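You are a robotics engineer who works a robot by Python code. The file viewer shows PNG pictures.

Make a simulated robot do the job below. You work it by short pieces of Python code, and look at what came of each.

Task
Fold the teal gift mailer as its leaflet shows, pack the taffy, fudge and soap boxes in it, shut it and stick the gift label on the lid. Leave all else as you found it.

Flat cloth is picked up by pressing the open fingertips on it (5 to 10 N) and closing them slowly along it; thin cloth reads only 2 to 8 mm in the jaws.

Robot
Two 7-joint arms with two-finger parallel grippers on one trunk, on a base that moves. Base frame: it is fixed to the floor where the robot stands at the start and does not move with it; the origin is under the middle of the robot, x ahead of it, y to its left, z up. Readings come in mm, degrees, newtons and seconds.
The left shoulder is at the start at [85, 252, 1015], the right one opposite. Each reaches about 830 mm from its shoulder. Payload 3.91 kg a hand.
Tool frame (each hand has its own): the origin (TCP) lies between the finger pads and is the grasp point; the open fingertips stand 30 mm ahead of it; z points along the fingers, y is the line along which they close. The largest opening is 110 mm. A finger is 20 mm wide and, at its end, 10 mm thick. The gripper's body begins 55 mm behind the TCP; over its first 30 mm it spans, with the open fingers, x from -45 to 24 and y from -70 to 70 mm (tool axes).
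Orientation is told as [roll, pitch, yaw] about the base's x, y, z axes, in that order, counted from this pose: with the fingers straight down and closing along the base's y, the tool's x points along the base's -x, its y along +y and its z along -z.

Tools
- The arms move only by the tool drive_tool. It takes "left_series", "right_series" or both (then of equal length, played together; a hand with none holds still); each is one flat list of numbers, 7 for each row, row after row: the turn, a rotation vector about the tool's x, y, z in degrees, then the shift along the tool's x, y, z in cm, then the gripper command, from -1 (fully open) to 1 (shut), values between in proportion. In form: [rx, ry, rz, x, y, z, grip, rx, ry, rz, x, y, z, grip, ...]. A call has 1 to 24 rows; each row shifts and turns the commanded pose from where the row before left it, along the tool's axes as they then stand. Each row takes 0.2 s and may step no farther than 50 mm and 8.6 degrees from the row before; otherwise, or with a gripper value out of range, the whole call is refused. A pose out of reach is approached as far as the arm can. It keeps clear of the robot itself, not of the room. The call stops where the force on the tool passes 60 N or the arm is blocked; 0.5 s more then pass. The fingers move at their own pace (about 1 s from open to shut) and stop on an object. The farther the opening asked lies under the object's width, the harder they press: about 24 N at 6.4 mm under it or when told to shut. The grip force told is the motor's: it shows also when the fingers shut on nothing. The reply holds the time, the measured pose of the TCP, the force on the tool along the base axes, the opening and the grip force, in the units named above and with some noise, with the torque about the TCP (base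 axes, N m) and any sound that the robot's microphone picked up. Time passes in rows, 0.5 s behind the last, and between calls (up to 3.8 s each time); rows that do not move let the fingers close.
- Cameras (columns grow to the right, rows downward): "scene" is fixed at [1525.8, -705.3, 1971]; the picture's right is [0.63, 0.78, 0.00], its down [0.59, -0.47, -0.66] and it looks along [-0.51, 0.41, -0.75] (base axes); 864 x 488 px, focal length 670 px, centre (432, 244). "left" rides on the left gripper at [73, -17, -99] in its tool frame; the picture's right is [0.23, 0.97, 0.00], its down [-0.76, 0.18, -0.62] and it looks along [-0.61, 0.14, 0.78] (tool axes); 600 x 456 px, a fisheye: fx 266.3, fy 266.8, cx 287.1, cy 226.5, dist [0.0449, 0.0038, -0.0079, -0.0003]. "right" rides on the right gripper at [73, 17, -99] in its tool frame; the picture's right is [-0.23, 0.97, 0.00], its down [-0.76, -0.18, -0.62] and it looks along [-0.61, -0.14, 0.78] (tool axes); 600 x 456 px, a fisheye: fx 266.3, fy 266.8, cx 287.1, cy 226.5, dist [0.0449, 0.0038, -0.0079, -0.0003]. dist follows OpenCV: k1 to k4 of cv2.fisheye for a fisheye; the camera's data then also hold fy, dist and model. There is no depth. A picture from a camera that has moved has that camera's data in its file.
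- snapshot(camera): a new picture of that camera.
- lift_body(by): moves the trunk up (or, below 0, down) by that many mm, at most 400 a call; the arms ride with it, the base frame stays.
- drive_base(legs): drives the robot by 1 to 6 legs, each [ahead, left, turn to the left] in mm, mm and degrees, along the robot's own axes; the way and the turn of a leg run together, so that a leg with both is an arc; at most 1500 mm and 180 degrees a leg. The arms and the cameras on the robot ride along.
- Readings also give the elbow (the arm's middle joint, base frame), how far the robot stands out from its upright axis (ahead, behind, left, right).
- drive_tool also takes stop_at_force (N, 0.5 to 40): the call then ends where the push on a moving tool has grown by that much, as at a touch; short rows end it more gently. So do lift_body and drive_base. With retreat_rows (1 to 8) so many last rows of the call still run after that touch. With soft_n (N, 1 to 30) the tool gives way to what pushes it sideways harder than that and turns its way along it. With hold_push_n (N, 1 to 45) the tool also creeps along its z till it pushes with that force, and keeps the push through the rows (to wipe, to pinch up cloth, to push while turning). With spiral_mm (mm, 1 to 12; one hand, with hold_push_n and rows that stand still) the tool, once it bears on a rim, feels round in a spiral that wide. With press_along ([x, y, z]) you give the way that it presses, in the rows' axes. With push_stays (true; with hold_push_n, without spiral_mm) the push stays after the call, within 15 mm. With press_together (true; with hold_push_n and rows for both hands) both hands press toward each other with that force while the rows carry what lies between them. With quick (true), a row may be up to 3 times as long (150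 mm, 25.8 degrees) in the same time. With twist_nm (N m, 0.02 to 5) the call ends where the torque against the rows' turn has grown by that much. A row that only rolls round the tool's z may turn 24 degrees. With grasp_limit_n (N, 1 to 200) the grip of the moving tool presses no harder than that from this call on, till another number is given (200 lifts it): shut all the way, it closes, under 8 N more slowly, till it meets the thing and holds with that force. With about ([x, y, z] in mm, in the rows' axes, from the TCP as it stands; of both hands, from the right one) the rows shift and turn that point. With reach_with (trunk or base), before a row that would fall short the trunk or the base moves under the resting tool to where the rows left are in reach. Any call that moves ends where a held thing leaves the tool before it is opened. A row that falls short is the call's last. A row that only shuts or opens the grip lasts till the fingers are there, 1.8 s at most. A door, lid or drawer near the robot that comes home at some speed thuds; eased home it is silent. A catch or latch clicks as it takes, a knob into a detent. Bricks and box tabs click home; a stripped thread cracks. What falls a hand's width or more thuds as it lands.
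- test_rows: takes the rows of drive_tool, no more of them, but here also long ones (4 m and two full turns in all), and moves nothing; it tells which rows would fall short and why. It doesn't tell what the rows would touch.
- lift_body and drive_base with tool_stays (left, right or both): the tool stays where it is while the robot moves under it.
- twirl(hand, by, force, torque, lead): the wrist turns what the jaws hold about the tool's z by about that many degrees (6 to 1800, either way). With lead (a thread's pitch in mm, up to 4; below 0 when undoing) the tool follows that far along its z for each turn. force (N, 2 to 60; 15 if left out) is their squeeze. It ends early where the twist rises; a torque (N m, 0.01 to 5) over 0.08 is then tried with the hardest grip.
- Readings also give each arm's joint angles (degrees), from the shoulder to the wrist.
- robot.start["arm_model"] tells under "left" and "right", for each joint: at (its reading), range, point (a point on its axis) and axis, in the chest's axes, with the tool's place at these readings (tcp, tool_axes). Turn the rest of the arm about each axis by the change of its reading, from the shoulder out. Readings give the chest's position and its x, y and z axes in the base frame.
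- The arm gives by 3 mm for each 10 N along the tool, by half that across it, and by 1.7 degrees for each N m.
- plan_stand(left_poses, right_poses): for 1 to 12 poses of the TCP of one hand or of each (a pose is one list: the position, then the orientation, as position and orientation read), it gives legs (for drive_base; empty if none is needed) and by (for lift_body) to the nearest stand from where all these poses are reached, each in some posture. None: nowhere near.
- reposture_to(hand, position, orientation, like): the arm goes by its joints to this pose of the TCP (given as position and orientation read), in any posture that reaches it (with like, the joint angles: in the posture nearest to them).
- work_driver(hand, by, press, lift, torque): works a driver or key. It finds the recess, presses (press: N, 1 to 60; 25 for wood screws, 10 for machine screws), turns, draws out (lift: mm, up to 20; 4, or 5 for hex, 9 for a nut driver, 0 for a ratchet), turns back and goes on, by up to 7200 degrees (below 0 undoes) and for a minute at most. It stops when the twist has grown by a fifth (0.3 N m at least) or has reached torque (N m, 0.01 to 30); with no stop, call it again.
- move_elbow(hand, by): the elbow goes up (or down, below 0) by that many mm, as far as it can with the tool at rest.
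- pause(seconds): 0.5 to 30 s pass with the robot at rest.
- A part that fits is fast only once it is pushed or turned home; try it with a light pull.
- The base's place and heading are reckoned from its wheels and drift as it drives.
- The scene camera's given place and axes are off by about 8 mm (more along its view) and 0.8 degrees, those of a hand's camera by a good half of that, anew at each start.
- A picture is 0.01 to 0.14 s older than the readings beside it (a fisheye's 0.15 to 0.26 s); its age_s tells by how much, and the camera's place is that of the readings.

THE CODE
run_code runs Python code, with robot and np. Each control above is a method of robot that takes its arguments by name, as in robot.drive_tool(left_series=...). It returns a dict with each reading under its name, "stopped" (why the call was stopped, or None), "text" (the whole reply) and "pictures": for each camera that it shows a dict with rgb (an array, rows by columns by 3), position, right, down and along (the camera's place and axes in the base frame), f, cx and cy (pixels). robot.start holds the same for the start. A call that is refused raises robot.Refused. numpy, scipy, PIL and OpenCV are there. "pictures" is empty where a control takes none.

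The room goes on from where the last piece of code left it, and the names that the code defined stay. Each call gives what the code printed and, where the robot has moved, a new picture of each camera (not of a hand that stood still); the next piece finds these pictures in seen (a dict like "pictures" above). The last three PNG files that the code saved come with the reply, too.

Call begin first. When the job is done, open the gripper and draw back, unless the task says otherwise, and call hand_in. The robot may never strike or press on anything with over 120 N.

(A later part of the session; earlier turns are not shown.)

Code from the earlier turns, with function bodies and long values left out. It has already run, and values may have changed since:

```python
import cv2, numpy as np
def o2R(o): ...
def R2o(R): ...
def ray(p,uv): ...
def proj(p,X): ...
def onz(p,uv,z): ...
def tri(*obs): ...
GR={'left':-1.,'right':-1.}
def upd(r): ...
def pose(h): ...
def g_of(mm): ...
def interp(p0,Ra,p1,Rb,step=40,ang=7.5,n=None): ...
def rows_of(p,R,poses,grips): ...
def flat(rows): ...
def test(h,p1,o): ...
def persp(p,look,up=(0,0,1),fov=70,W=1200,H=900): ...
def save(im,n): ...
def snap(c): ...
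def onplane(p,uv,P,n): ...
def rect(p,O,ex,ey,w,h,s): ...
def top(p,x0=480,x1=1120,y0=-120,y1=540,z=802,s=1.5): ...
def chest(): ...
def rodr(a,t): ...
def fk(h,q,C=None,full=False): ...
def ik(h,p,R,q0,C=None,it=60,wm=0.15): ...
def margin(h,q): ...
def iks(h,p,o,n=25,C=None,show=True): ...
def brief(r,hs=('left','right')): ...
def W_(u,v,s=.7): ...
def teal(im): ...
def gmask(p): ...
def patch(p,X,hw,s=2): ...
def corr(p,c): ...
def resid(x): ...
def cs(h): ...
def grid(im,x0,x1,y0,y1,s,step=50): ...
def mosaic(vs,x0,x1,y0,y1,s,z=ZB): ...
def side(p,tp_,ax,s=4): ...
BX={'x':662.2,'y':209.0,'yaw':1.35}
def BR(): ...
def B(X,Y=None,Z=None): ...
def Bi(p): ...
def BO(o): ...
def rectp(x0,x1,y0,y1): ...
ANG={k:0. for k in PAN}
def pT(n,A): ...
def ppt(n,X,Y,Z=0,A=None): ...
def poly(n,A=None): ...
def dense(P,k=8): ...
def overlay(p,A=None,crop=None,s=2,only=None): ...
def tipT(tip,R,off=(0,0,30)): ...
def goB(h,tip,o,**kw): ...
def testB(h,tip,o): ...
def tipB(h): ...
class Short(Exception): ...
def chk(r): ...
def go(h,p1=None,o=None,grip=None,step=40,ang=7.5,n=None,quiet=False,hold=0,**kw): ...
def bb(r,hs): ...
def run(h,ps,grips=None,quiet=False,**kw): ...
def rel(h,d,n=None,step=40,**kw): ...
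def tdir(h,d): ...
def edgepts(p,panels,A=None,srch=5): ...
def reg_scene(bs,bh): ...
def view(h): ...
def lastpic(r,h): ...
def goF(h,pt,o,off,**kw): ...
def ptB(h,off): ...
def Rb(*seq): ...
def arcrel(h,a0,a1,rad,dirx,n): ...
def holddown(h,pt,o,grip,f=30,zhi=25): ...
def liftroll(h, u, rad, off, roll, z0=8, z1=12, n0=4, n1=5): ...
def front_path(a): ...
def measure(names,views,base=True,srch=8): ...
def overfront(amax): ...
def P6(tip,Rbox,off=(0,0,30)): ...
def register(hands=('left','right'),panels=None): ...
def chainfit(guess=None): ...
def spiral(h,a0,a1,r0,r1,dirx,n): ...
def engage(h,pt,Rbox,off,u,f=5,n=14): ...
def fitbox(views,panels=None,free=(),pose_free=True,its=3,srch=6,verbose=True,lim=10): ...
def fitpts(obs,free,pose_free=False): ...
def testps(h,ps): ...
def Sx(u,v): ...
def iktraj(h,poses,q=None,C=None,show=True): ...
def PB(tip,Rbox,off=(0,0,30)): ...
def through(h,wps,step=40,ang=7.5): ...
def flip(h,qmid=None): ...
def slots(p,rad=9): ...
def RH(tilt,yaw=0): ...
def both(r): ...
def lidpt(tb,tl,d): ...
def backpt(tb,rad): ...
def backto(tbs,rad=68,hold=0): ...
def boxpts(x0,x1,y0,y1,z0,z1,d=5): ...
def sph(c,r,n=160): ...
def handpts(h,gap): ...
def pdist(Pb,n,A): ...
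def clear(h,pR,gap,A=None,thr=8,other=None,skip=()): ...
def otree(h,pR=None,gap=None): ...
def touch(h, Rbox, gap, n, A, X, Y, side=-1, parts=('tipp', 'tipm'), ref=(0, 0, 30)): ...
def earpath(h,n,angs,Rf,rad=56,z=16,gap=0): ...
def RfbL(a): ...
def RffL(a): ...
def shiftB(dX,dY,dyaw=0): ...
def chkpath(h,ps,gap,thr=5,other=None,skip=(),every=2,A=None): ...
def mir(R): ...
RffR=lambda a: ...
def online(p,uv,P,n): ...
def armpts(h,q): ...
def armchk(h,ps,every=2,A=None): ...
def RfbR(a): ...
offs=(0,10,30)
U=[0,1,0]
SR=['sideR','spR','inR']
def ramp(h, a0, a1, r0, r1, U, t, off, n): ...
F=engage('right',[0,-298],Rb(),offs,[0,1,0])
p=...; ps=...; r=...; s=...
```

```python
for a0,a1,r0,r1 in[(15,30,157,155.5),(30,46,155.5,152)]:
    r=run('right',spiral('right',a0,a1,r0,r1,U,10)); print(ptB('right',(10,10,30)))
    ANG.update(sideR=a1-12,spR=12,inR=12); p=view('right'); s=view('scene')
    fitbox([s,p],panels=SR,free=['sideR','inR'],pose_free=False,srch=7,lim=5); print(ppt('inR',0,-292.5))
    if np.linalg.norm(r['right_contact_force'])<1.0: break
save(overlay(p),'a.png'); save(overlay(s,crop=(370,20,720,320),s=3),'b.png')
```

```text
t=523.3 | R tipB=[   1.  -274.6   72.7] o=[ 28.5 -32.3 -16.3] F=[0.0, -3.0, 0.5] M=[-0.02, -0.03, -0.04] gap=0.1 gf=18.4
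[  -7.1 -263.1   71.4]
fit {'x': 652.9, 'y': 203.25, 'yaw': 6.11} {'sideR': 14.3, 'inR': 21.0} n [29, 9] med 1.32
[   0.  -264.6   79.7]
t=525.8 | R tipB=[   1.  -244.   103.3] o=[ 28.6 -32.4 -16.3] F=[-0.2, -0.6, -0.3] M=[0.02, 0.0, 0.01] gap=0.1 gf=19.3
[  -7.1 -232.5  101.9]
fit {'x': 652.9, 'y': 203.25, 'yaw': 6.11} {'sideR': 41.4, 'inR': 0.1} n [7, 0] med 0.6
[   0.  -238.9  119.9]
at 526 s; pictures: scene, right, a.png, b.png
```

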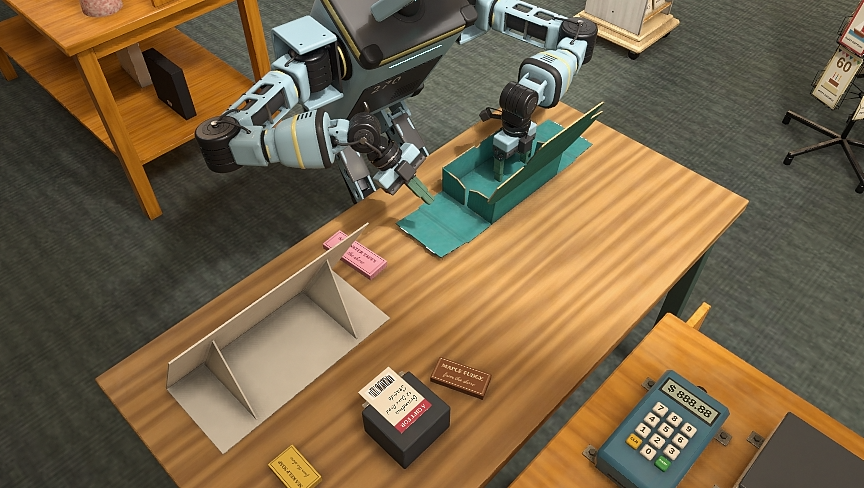

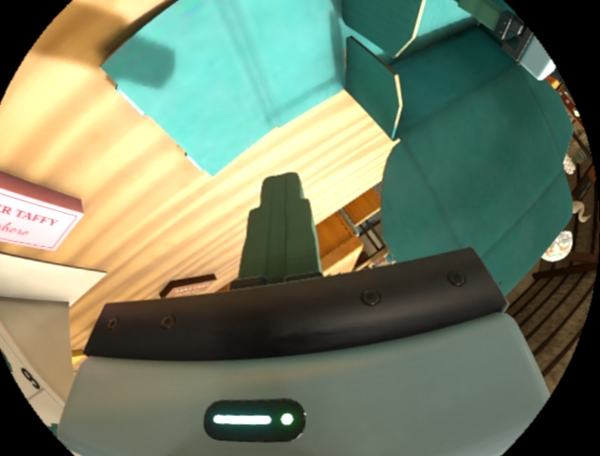

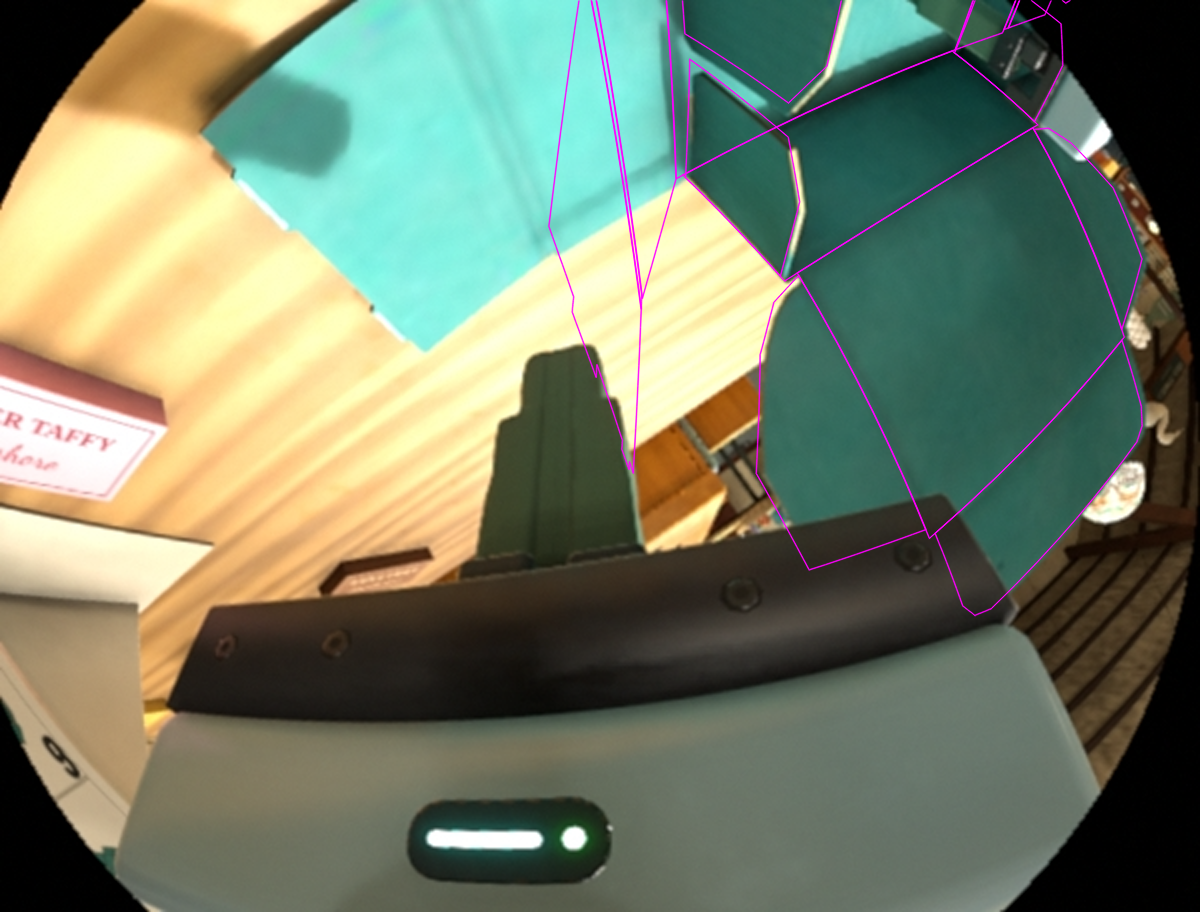

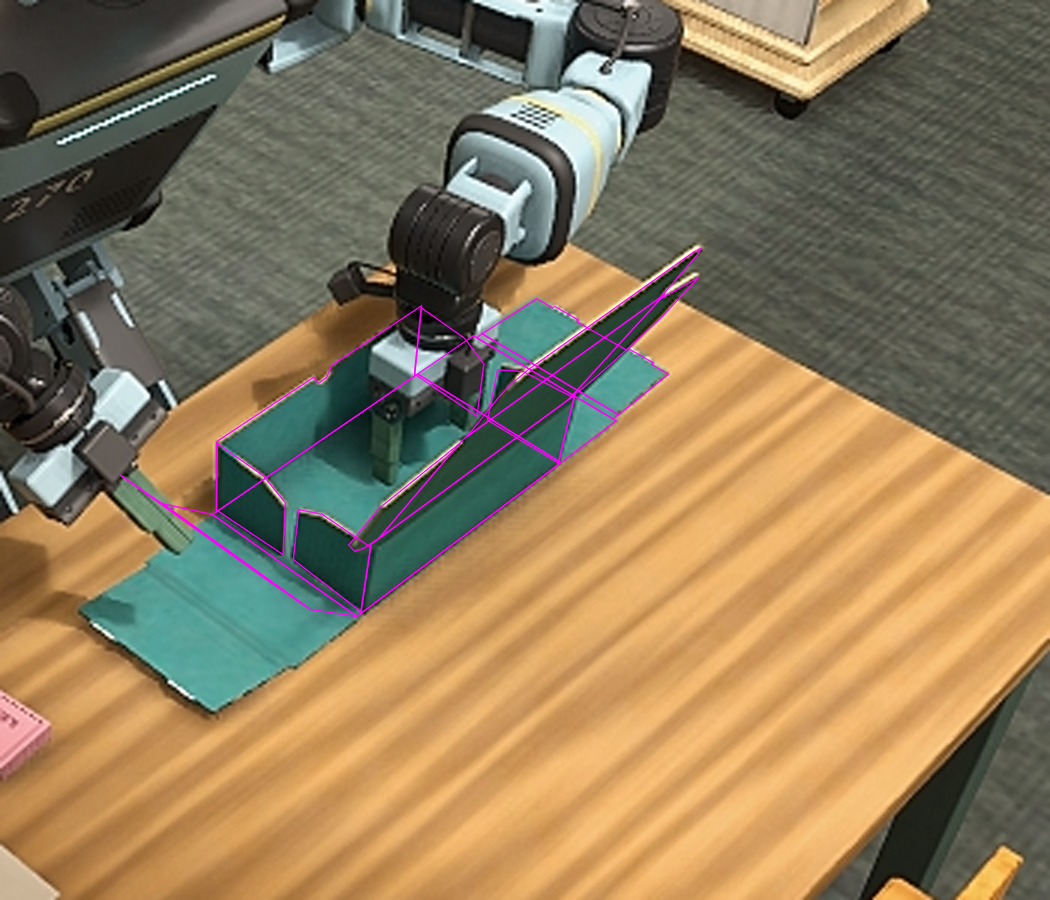

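```python
ANG.update(sideR=1,spR=2,inR=8)
fitpts([('inR',-76,-292.5,s,Sx(80,609)),('inR',76,-292.5,s,Sx(214,713)),('sideR',-82.2,-208,s,Sx(146,558)),('inR',-76,-292.5,p,(101,66)),('inR',76,-292.5,p,(213,175.5))],['sideR','inR'])
print(ppt('inR',0,-292.5))
gap=64; offm=(0,-gap/2,30)
def RS(t,lean=15,s=-1): return Rb(('y',-lean),('x',-s*t))
def lowest(h,Rbox,gap,off):
    P=np.vstack([handpts(h,gap)[k] for k in('tipp','tipm')])-np.array(off,float); return (P@Rbox.T)[:,2].min()
print(lowest('right',RS(35),gap,offm))
ps=through('right',[PB([0,-305,70],RS(35),offm),PB([0,-305,11],RS(35),offm)],step=15,ang=4)
print(chkpath('right',ps,gap),armchk('right',ps),testps('right',ps))
save(overlay(p),'a.png')
```

```text
pts {'x': 652.9, 'y': 203.25, 'yaw': 6.11} {'sideR': -5.0, 'inR': 20.8} res [3.3 3.5 2.4 4.9 2. ]
[   0.  -288.5   17. ]
-7.855885862477007
{} {'stand': 60, 'table': 99, 'box': 155, 'margin': 20} every row is in reach
at 526 s; pictures: scene, a.png
```

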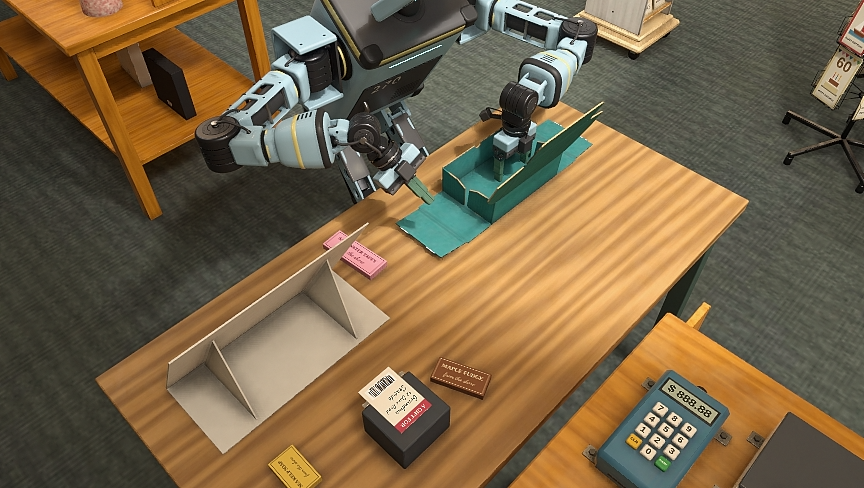

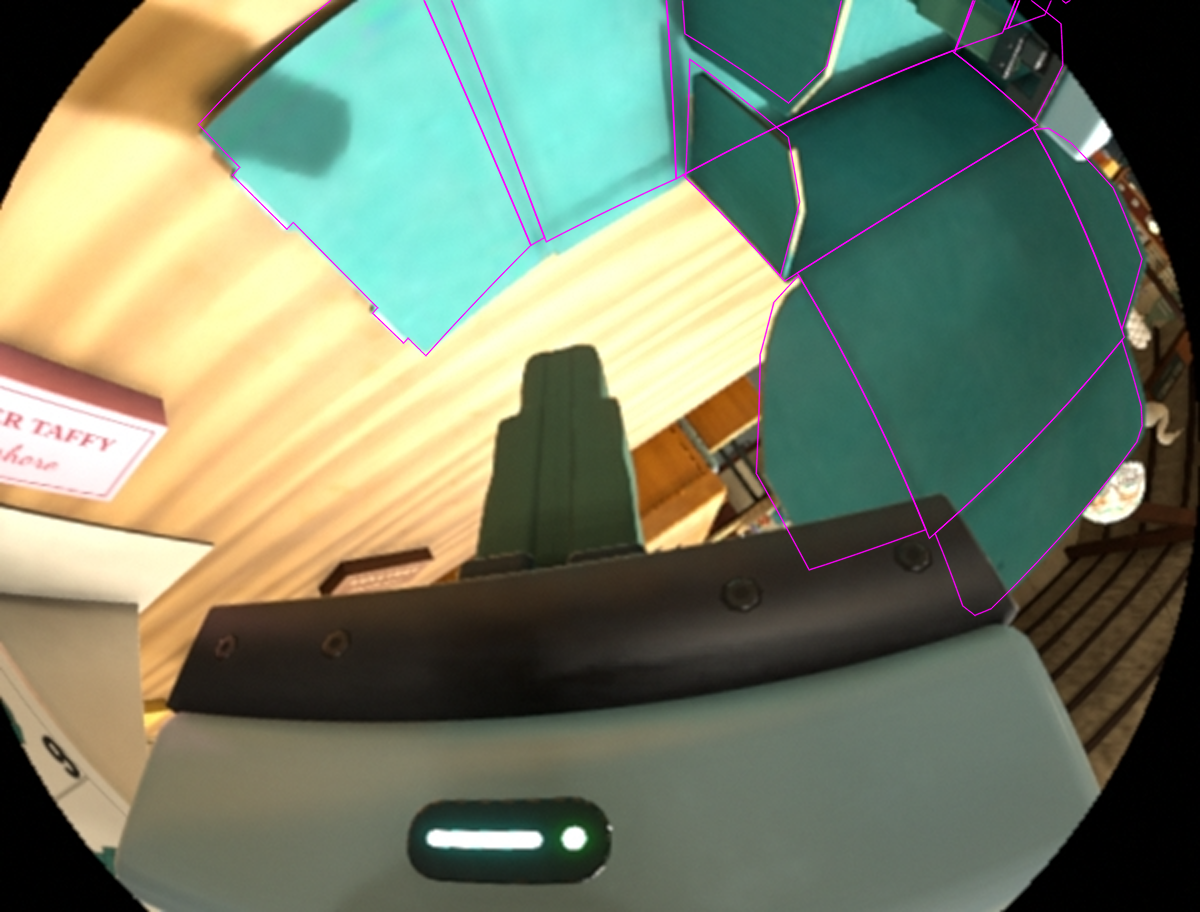

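```python
GR['right']=g_of(gap)
r=run('right',ps,quiet=True); both(r)
def SP(Y,z,t=35,lean=15): return PB([0,Y,z],RS(t,lean),offm)
r=run('right',through('right',[SP(-284,10),SP(-278,19),SP(-268,27)],step=3)); print(ptB('right',offm))
save(overlay(view('right')),'a.png')
if np.linalg.norm(r['right_contact_force'])<12:
    r=run('right',through('right',[SP(-258,17),SP(-248,12),SP(-240,12)],step=3)); print(ptB('right',offm))
ANG.update(sideR=1,spR=22,inR=22); save(overlay(view('right')),'b.png')
```

```text
t=528.3 | L tipB=[-9.6 55.7  4. ] o=[ 0.  -0.4  0.6] F=[-1.3, 1.9, 25.7] M=[0.15, 0.14, 0.18] gap=89.7 gf=0.1 | R tipB=[   0.7 -277.9   29.2] o=[ 36.  -12.4  -8.8] F=[0.5, 0.0, 0.0] M=[0.0, 0.0, 0.0] gap=63.6 gf=0.1
   chest [209.2, 190.5, 1040.0] elbows [542.0, 551.5, 1017.0] [378.5, -360.4, 1009.8]
t=532.0 | R tipB=[  -0.5 -241.7   46.9] o=[ 35.7 -12.   -8.7] F=[0.4, -1.4, 0.4] M=[-0.04, -0.01, 0.0] gap=64.1 gf=0.6
[  -0.6 -268.    28.6]
t=535.0 | R tipB=[   1.7 -214.4   28.5] o=[ 36.2 -12.4  -8.7] F=[1.5, -1.8, 1.2] M=[-0.02, 0.0, 0.15] gap=64.1 gf=0.6
[   1.8 -240.5   10. ]
at 535 s; pictures: scene, right, a.png, b.png
```

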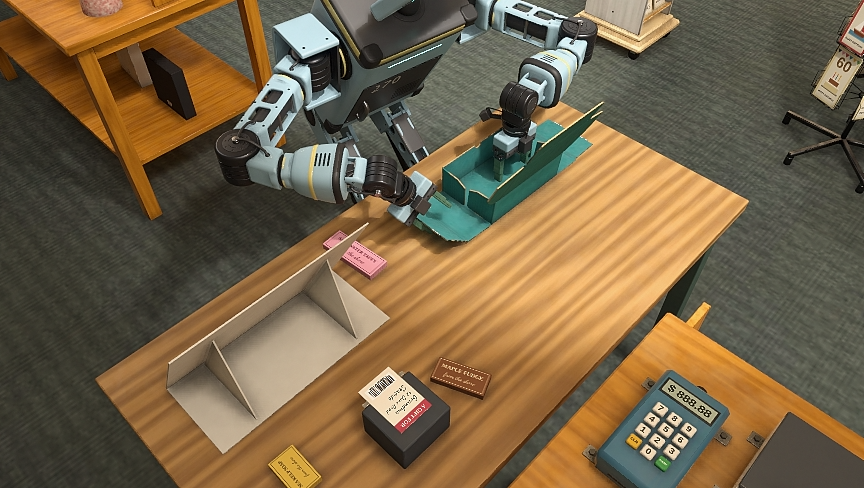

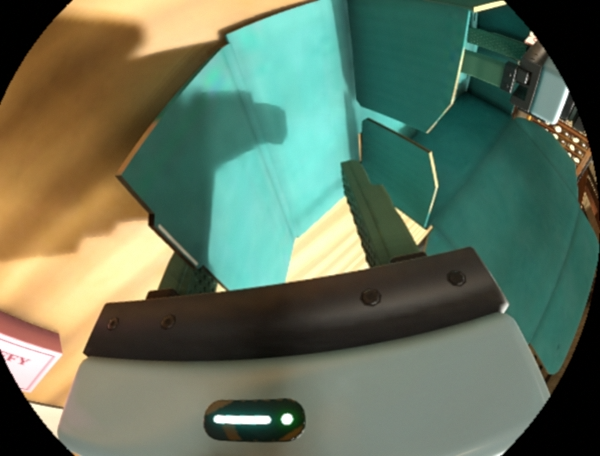

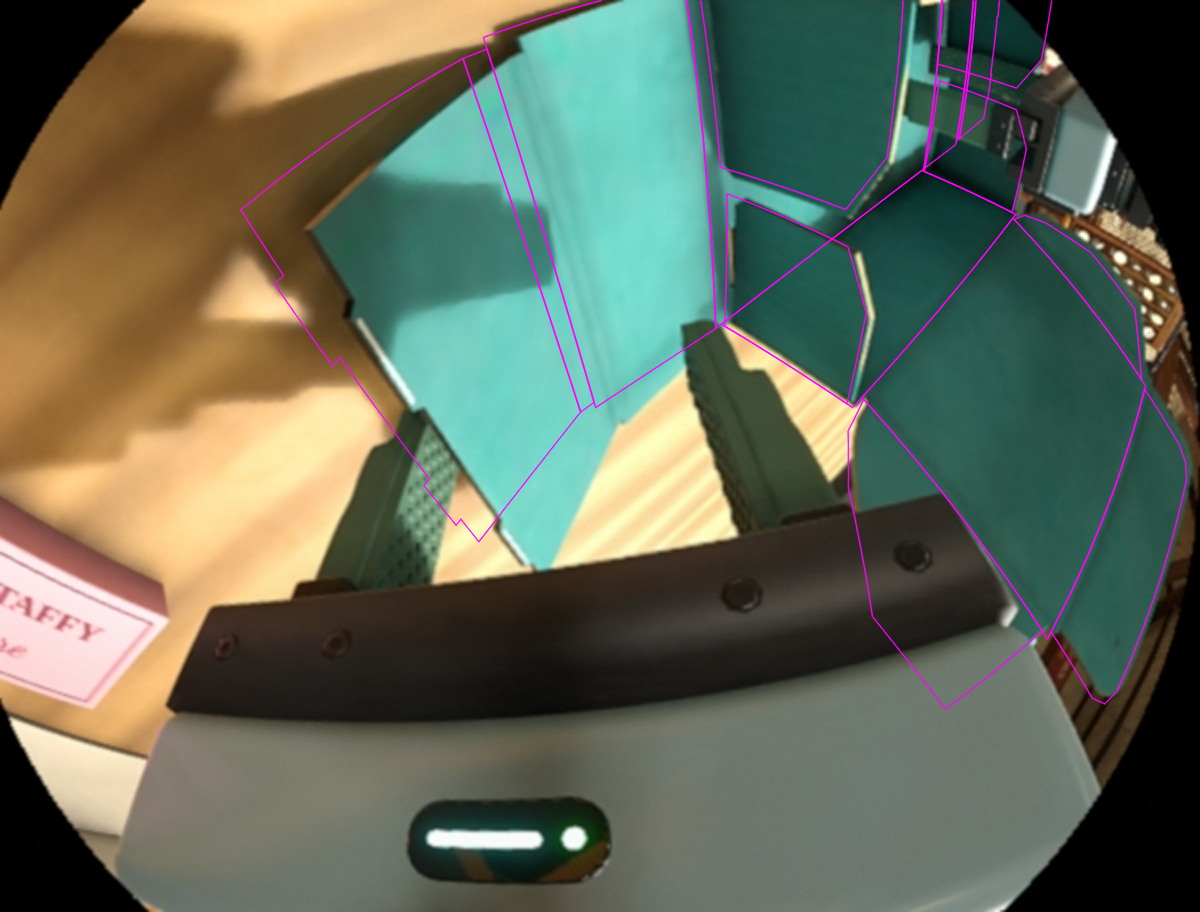

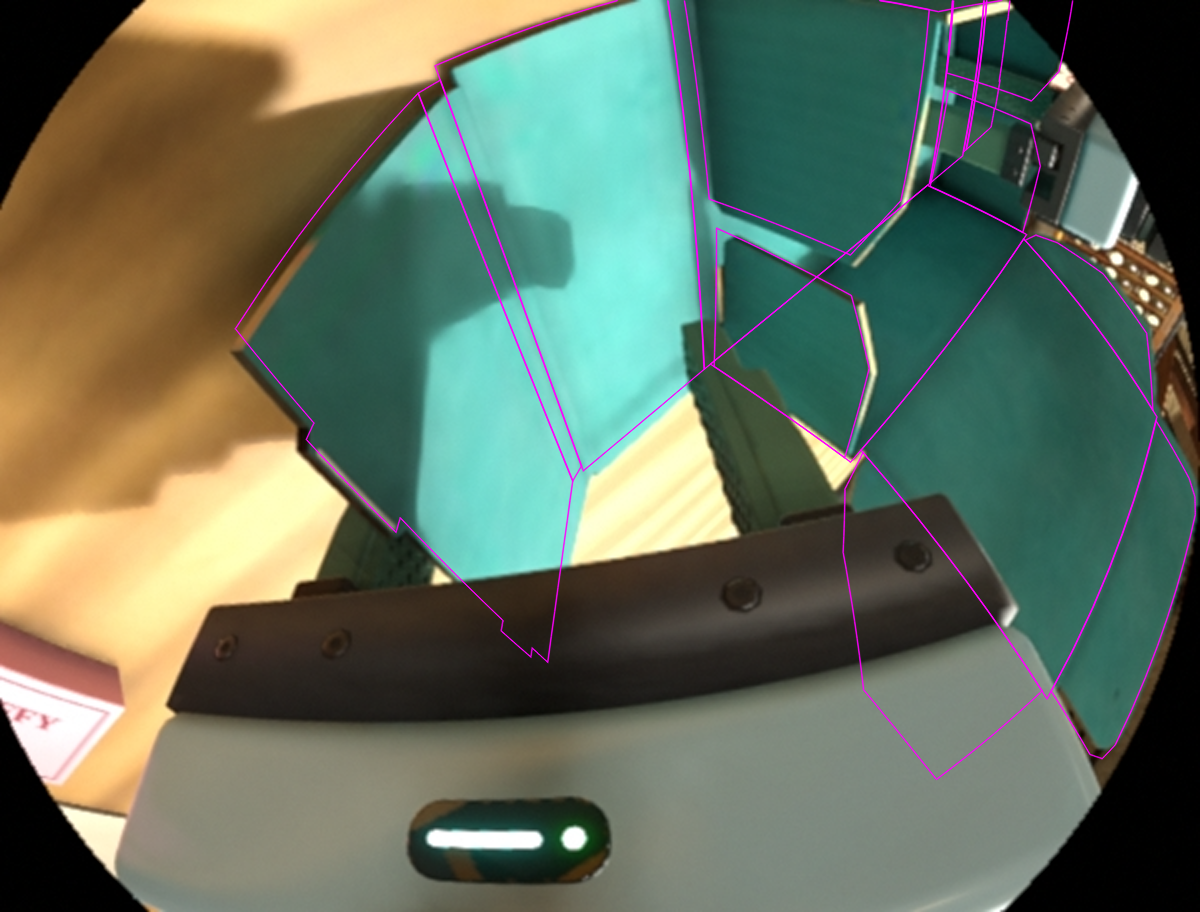

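```python
def arcS(al,rad,t,lean): return SP(-130.5-rad*np.cos(np.radians(al)),1.5+rad*np.sin(np.radians(al)),t,lean)
w=[arcS(a,np.interp(a,[5,30,100],[109,105,102]),np.interp(a,[40,100],[35,8]),np.interp(a,[40,100],[15,5])) for a in np.arange(8,78,3)]
print(armchk('right',w),testps('right',w))
r=run('right',w); print(ptB('right',offm))
ANG.update(sideR=68,spR=20,inR=20); p=view('right'); s=view('scene')
fitbox([s],panels=['base','sideL','inL','back','front'],srch=4,lim=3)
save(overlay(p),'a.png'); save(overlay(s,crop=(370,20,720,320),s=3),'b.png')
```

```text
{'stand': 110, 'table': 109, 'box': 100, 'margin': 31} every row is in reach
t=540.1 | R tipB=[  -0.  -122.9  112.8] o=[18.4 -8.2 -2.9] F=[0.2, -1.5, 0.1] M=[-0.04, 0.02, -0.02] gap=63.8 gf=0.9
[  -0.1 -153.3  102.8]
fit {'x': 654.23, 'y': 203.11, 'yaw': 6.53} {} n [104] med 0.13
at 540 s; pictures: scene, right, a.png, b.png
```

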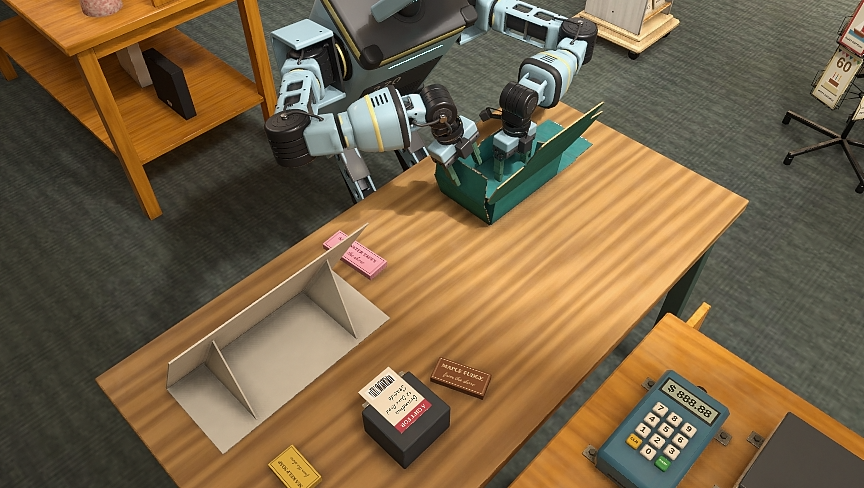

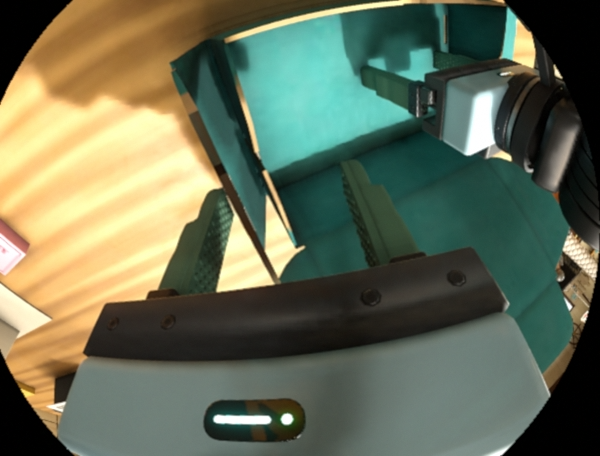

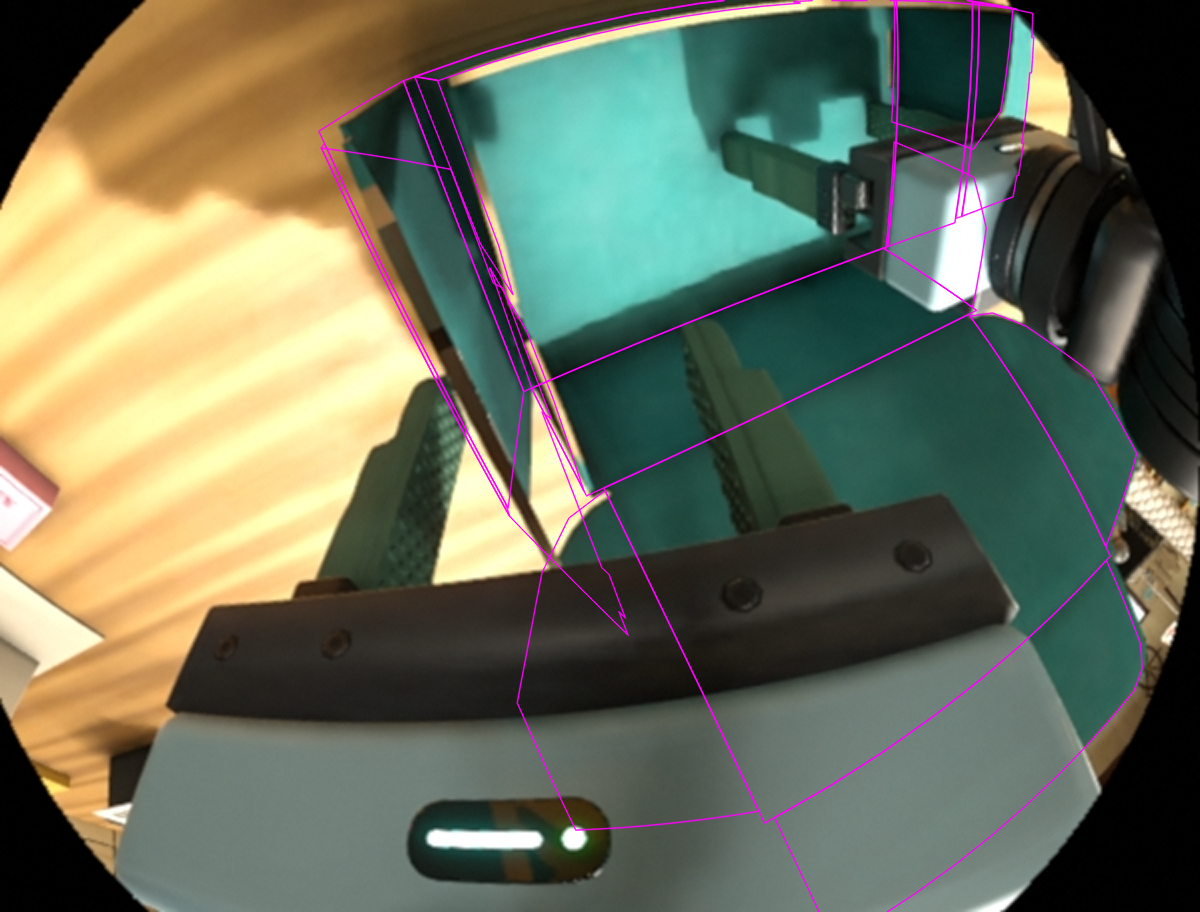

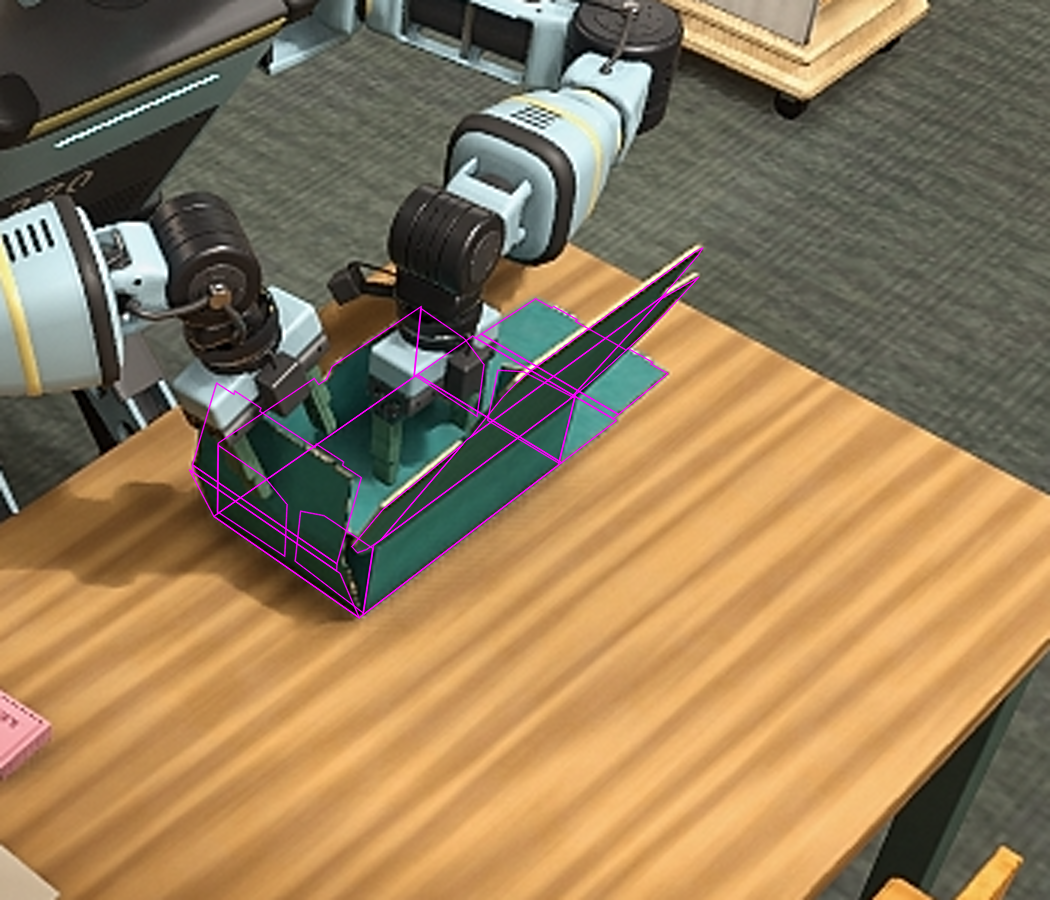

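```python
w=[arcS(a,102.5,np.interp(a,[40,100],[35,8]),np.interp(a,[40,100],[15,5])) for a in np.arange(80,102,3)]
print(chkpath('right',w,gap,other=otree('left'),skip=SR))
r=run('right',w+w[-1:]*2); print(ptB('right',offm))
ANG.update(sideR=90,spR=20,inR=20); save(overlay(view('right')),'a.png')
w=[arcS(a,102.5,np.interp(a,[40,100],[35,8]),np.interp(a,[40,100],[15,5])) for a in np.arange(96,40,-4)]
r=run('right',w+w[-1:]*2); print(ptB('right',offm))
ANG.update(sideR=52,spR=8,inR=8); p=view('right'); s=view('scene')
save(overlay(p),'b.png'); save(overlay(s,crop=(370,20,720,320),s=3),'c.png')
```

```text
{}
t=542.2 | R tipB=[ -0.2 -81.4 106.1] o=[ 7.4 -4.9 -0.9] F=[1.2, -4.3, 1.0] M=[-0.16, -0.04, 0.04] gap=64.5 gf=2.4
[  -0.4 -113.2  102. ]
t=545.7 | R tipB=[  -0.  -175.9   87.8] o=[ 34.6 -12.2  -7.8] F=[0.0, -0.1, 0.0] M=[-0.02, -0.02, -0.03] gap=63.6 gf=0.0
[   0.2 -202.6   70. ]
at 546 s; pictures: scene, right, a.png, b.png, c.png
```

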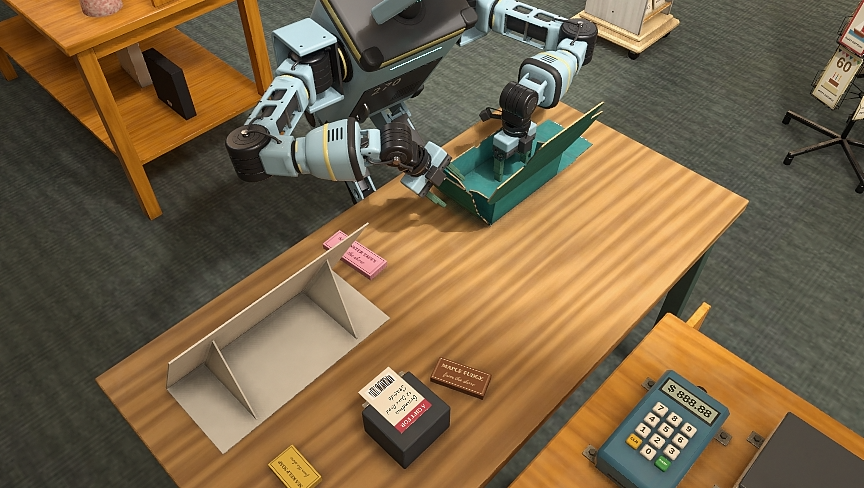

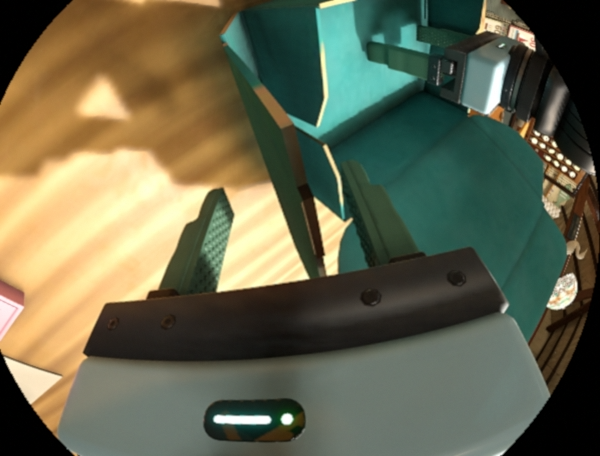

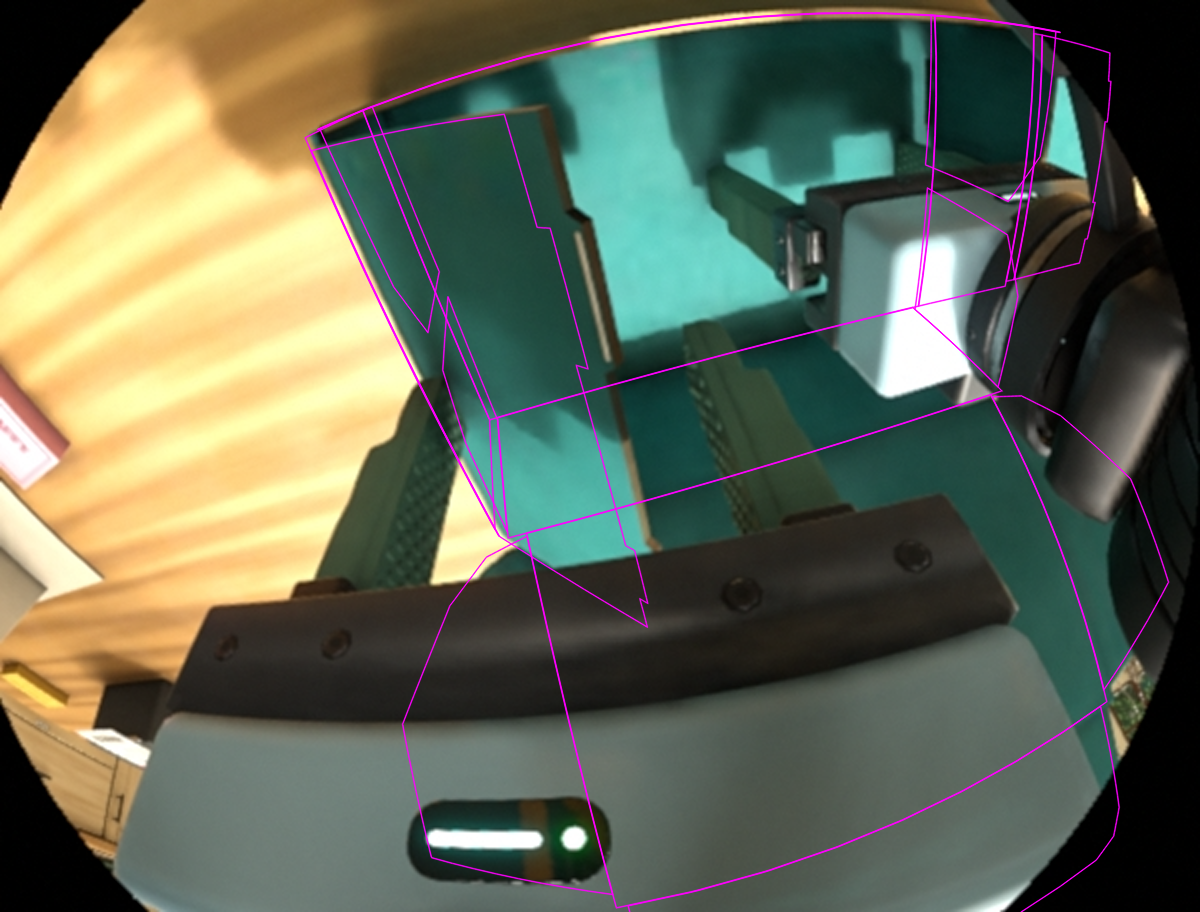

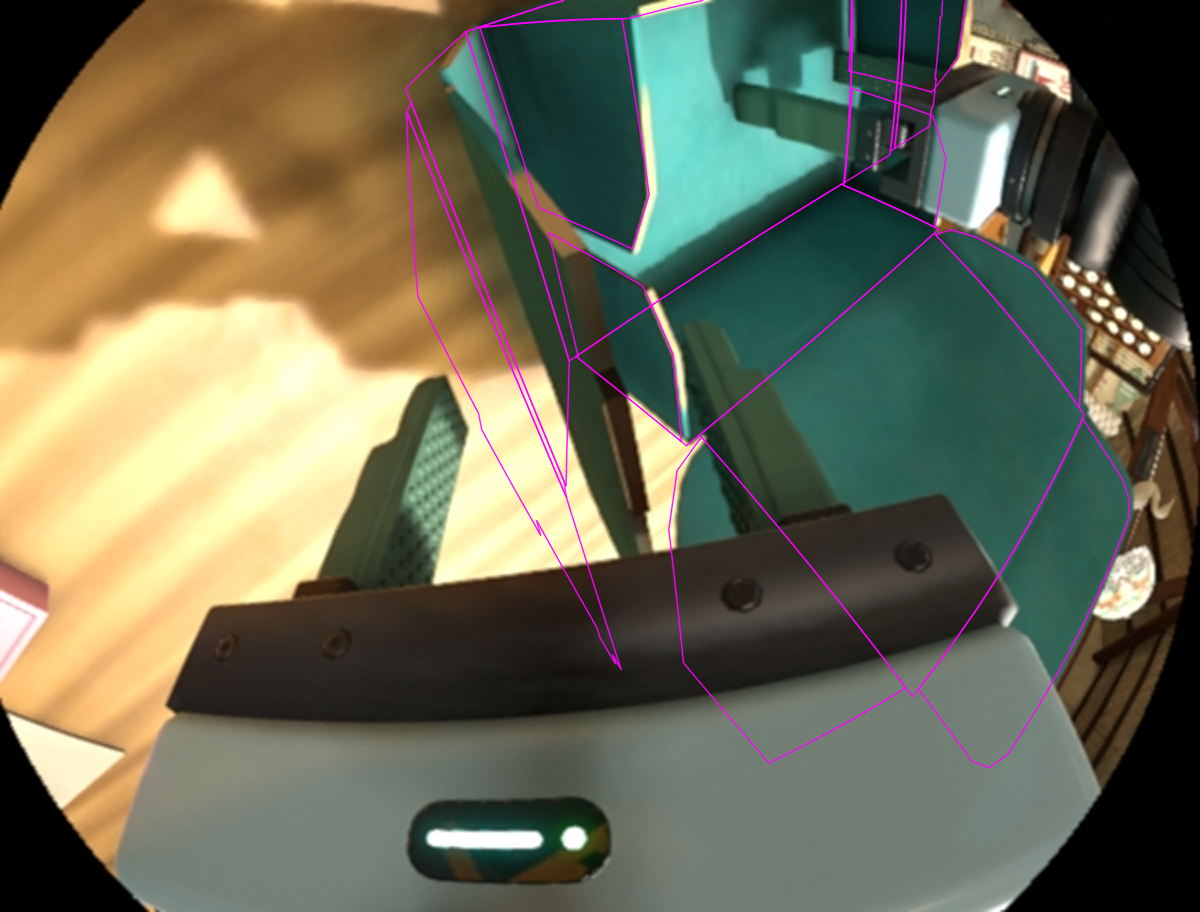

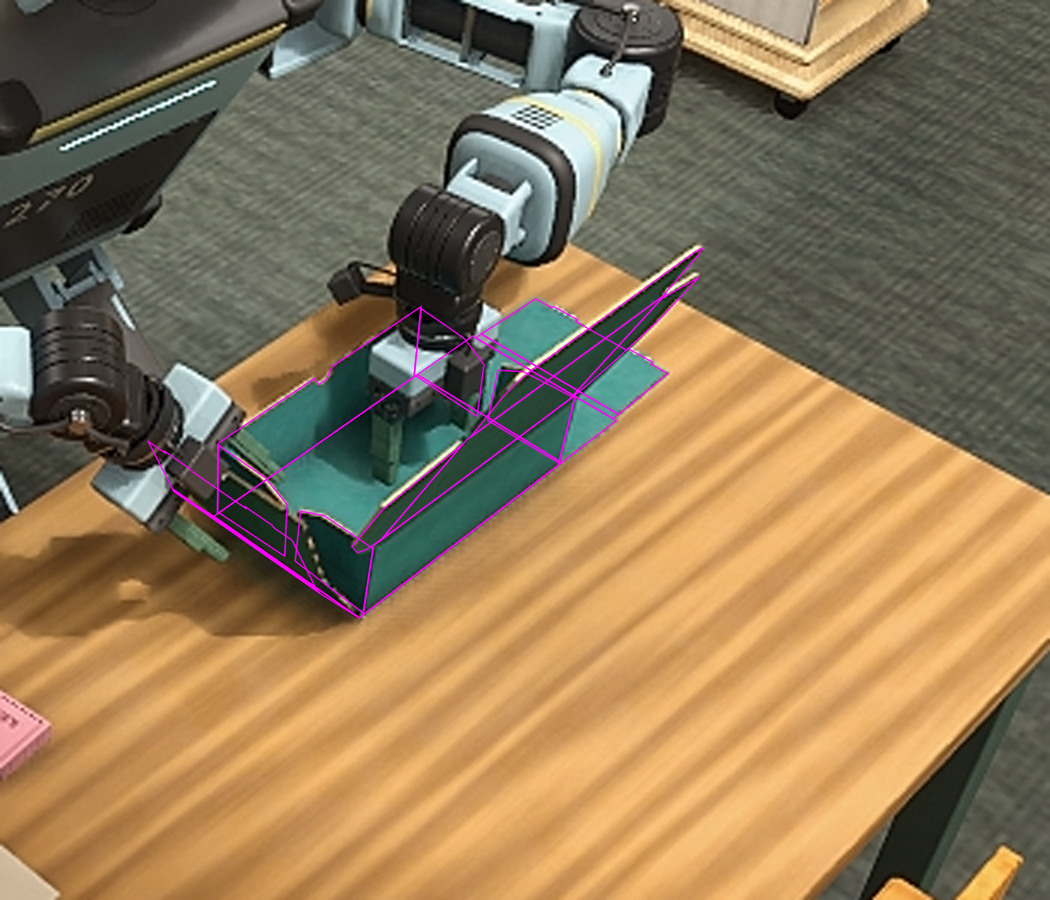

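```python
import inspect
print(BX, ANG)
for h in ('left','right'):
    print(h, pose(h), GR.get(h) if isinstance(GR,dict) else GR)
```

```text
{'x': 654.2340723051294, 'y': 203.10990412314595, 'yaw': 6.5290877213931875} {'base': 0.0, 'front': 89.5, 'back': 87.5, 'lid': -21.97143878973514, 'tuck': 1.0968760624696177, 'efL': 93, 'ebL': 93, 'wingL': 0.0, 'sideL': 0.0, 'spL': 0.0, 'inL': 0.0, 'efR': 91, 'ebR': 91, 'wingR': 0.0, 'sideR': 52, 'spR': 8, 'inR': 8}
left (array([637.3, 257.5, 834. ]), array([[-1. , -0.1,  0. ],
       [-0.1,  1. ,  0. ],
       [-0. ,  0. , -1. ]])) -0.6363636363636365
right (array([668.6,  11.4, 911.9]), array([[-1. , -0.1,  0.2],
       [ 0. ,  0.8,  0.6],
       [-0.2,  0.6, -0.8]])) -0.16363636363636358
at 546 s; pictures: none, as the robot has not moved
```

```python
ps_=view('scene'); pl=view('left'); pr=view('right')
ANG.update(sideR=60,spR=12,inR=12)
save(overlay(ps_,crop=(370,20,720,320),s=3),'a.png')
save(overlay(pl,s=2),'b.png')
save(overlay(pr,s=2),'c.png')
```

```text
at 546 s; pictures: a.png, b.png, c.png
```

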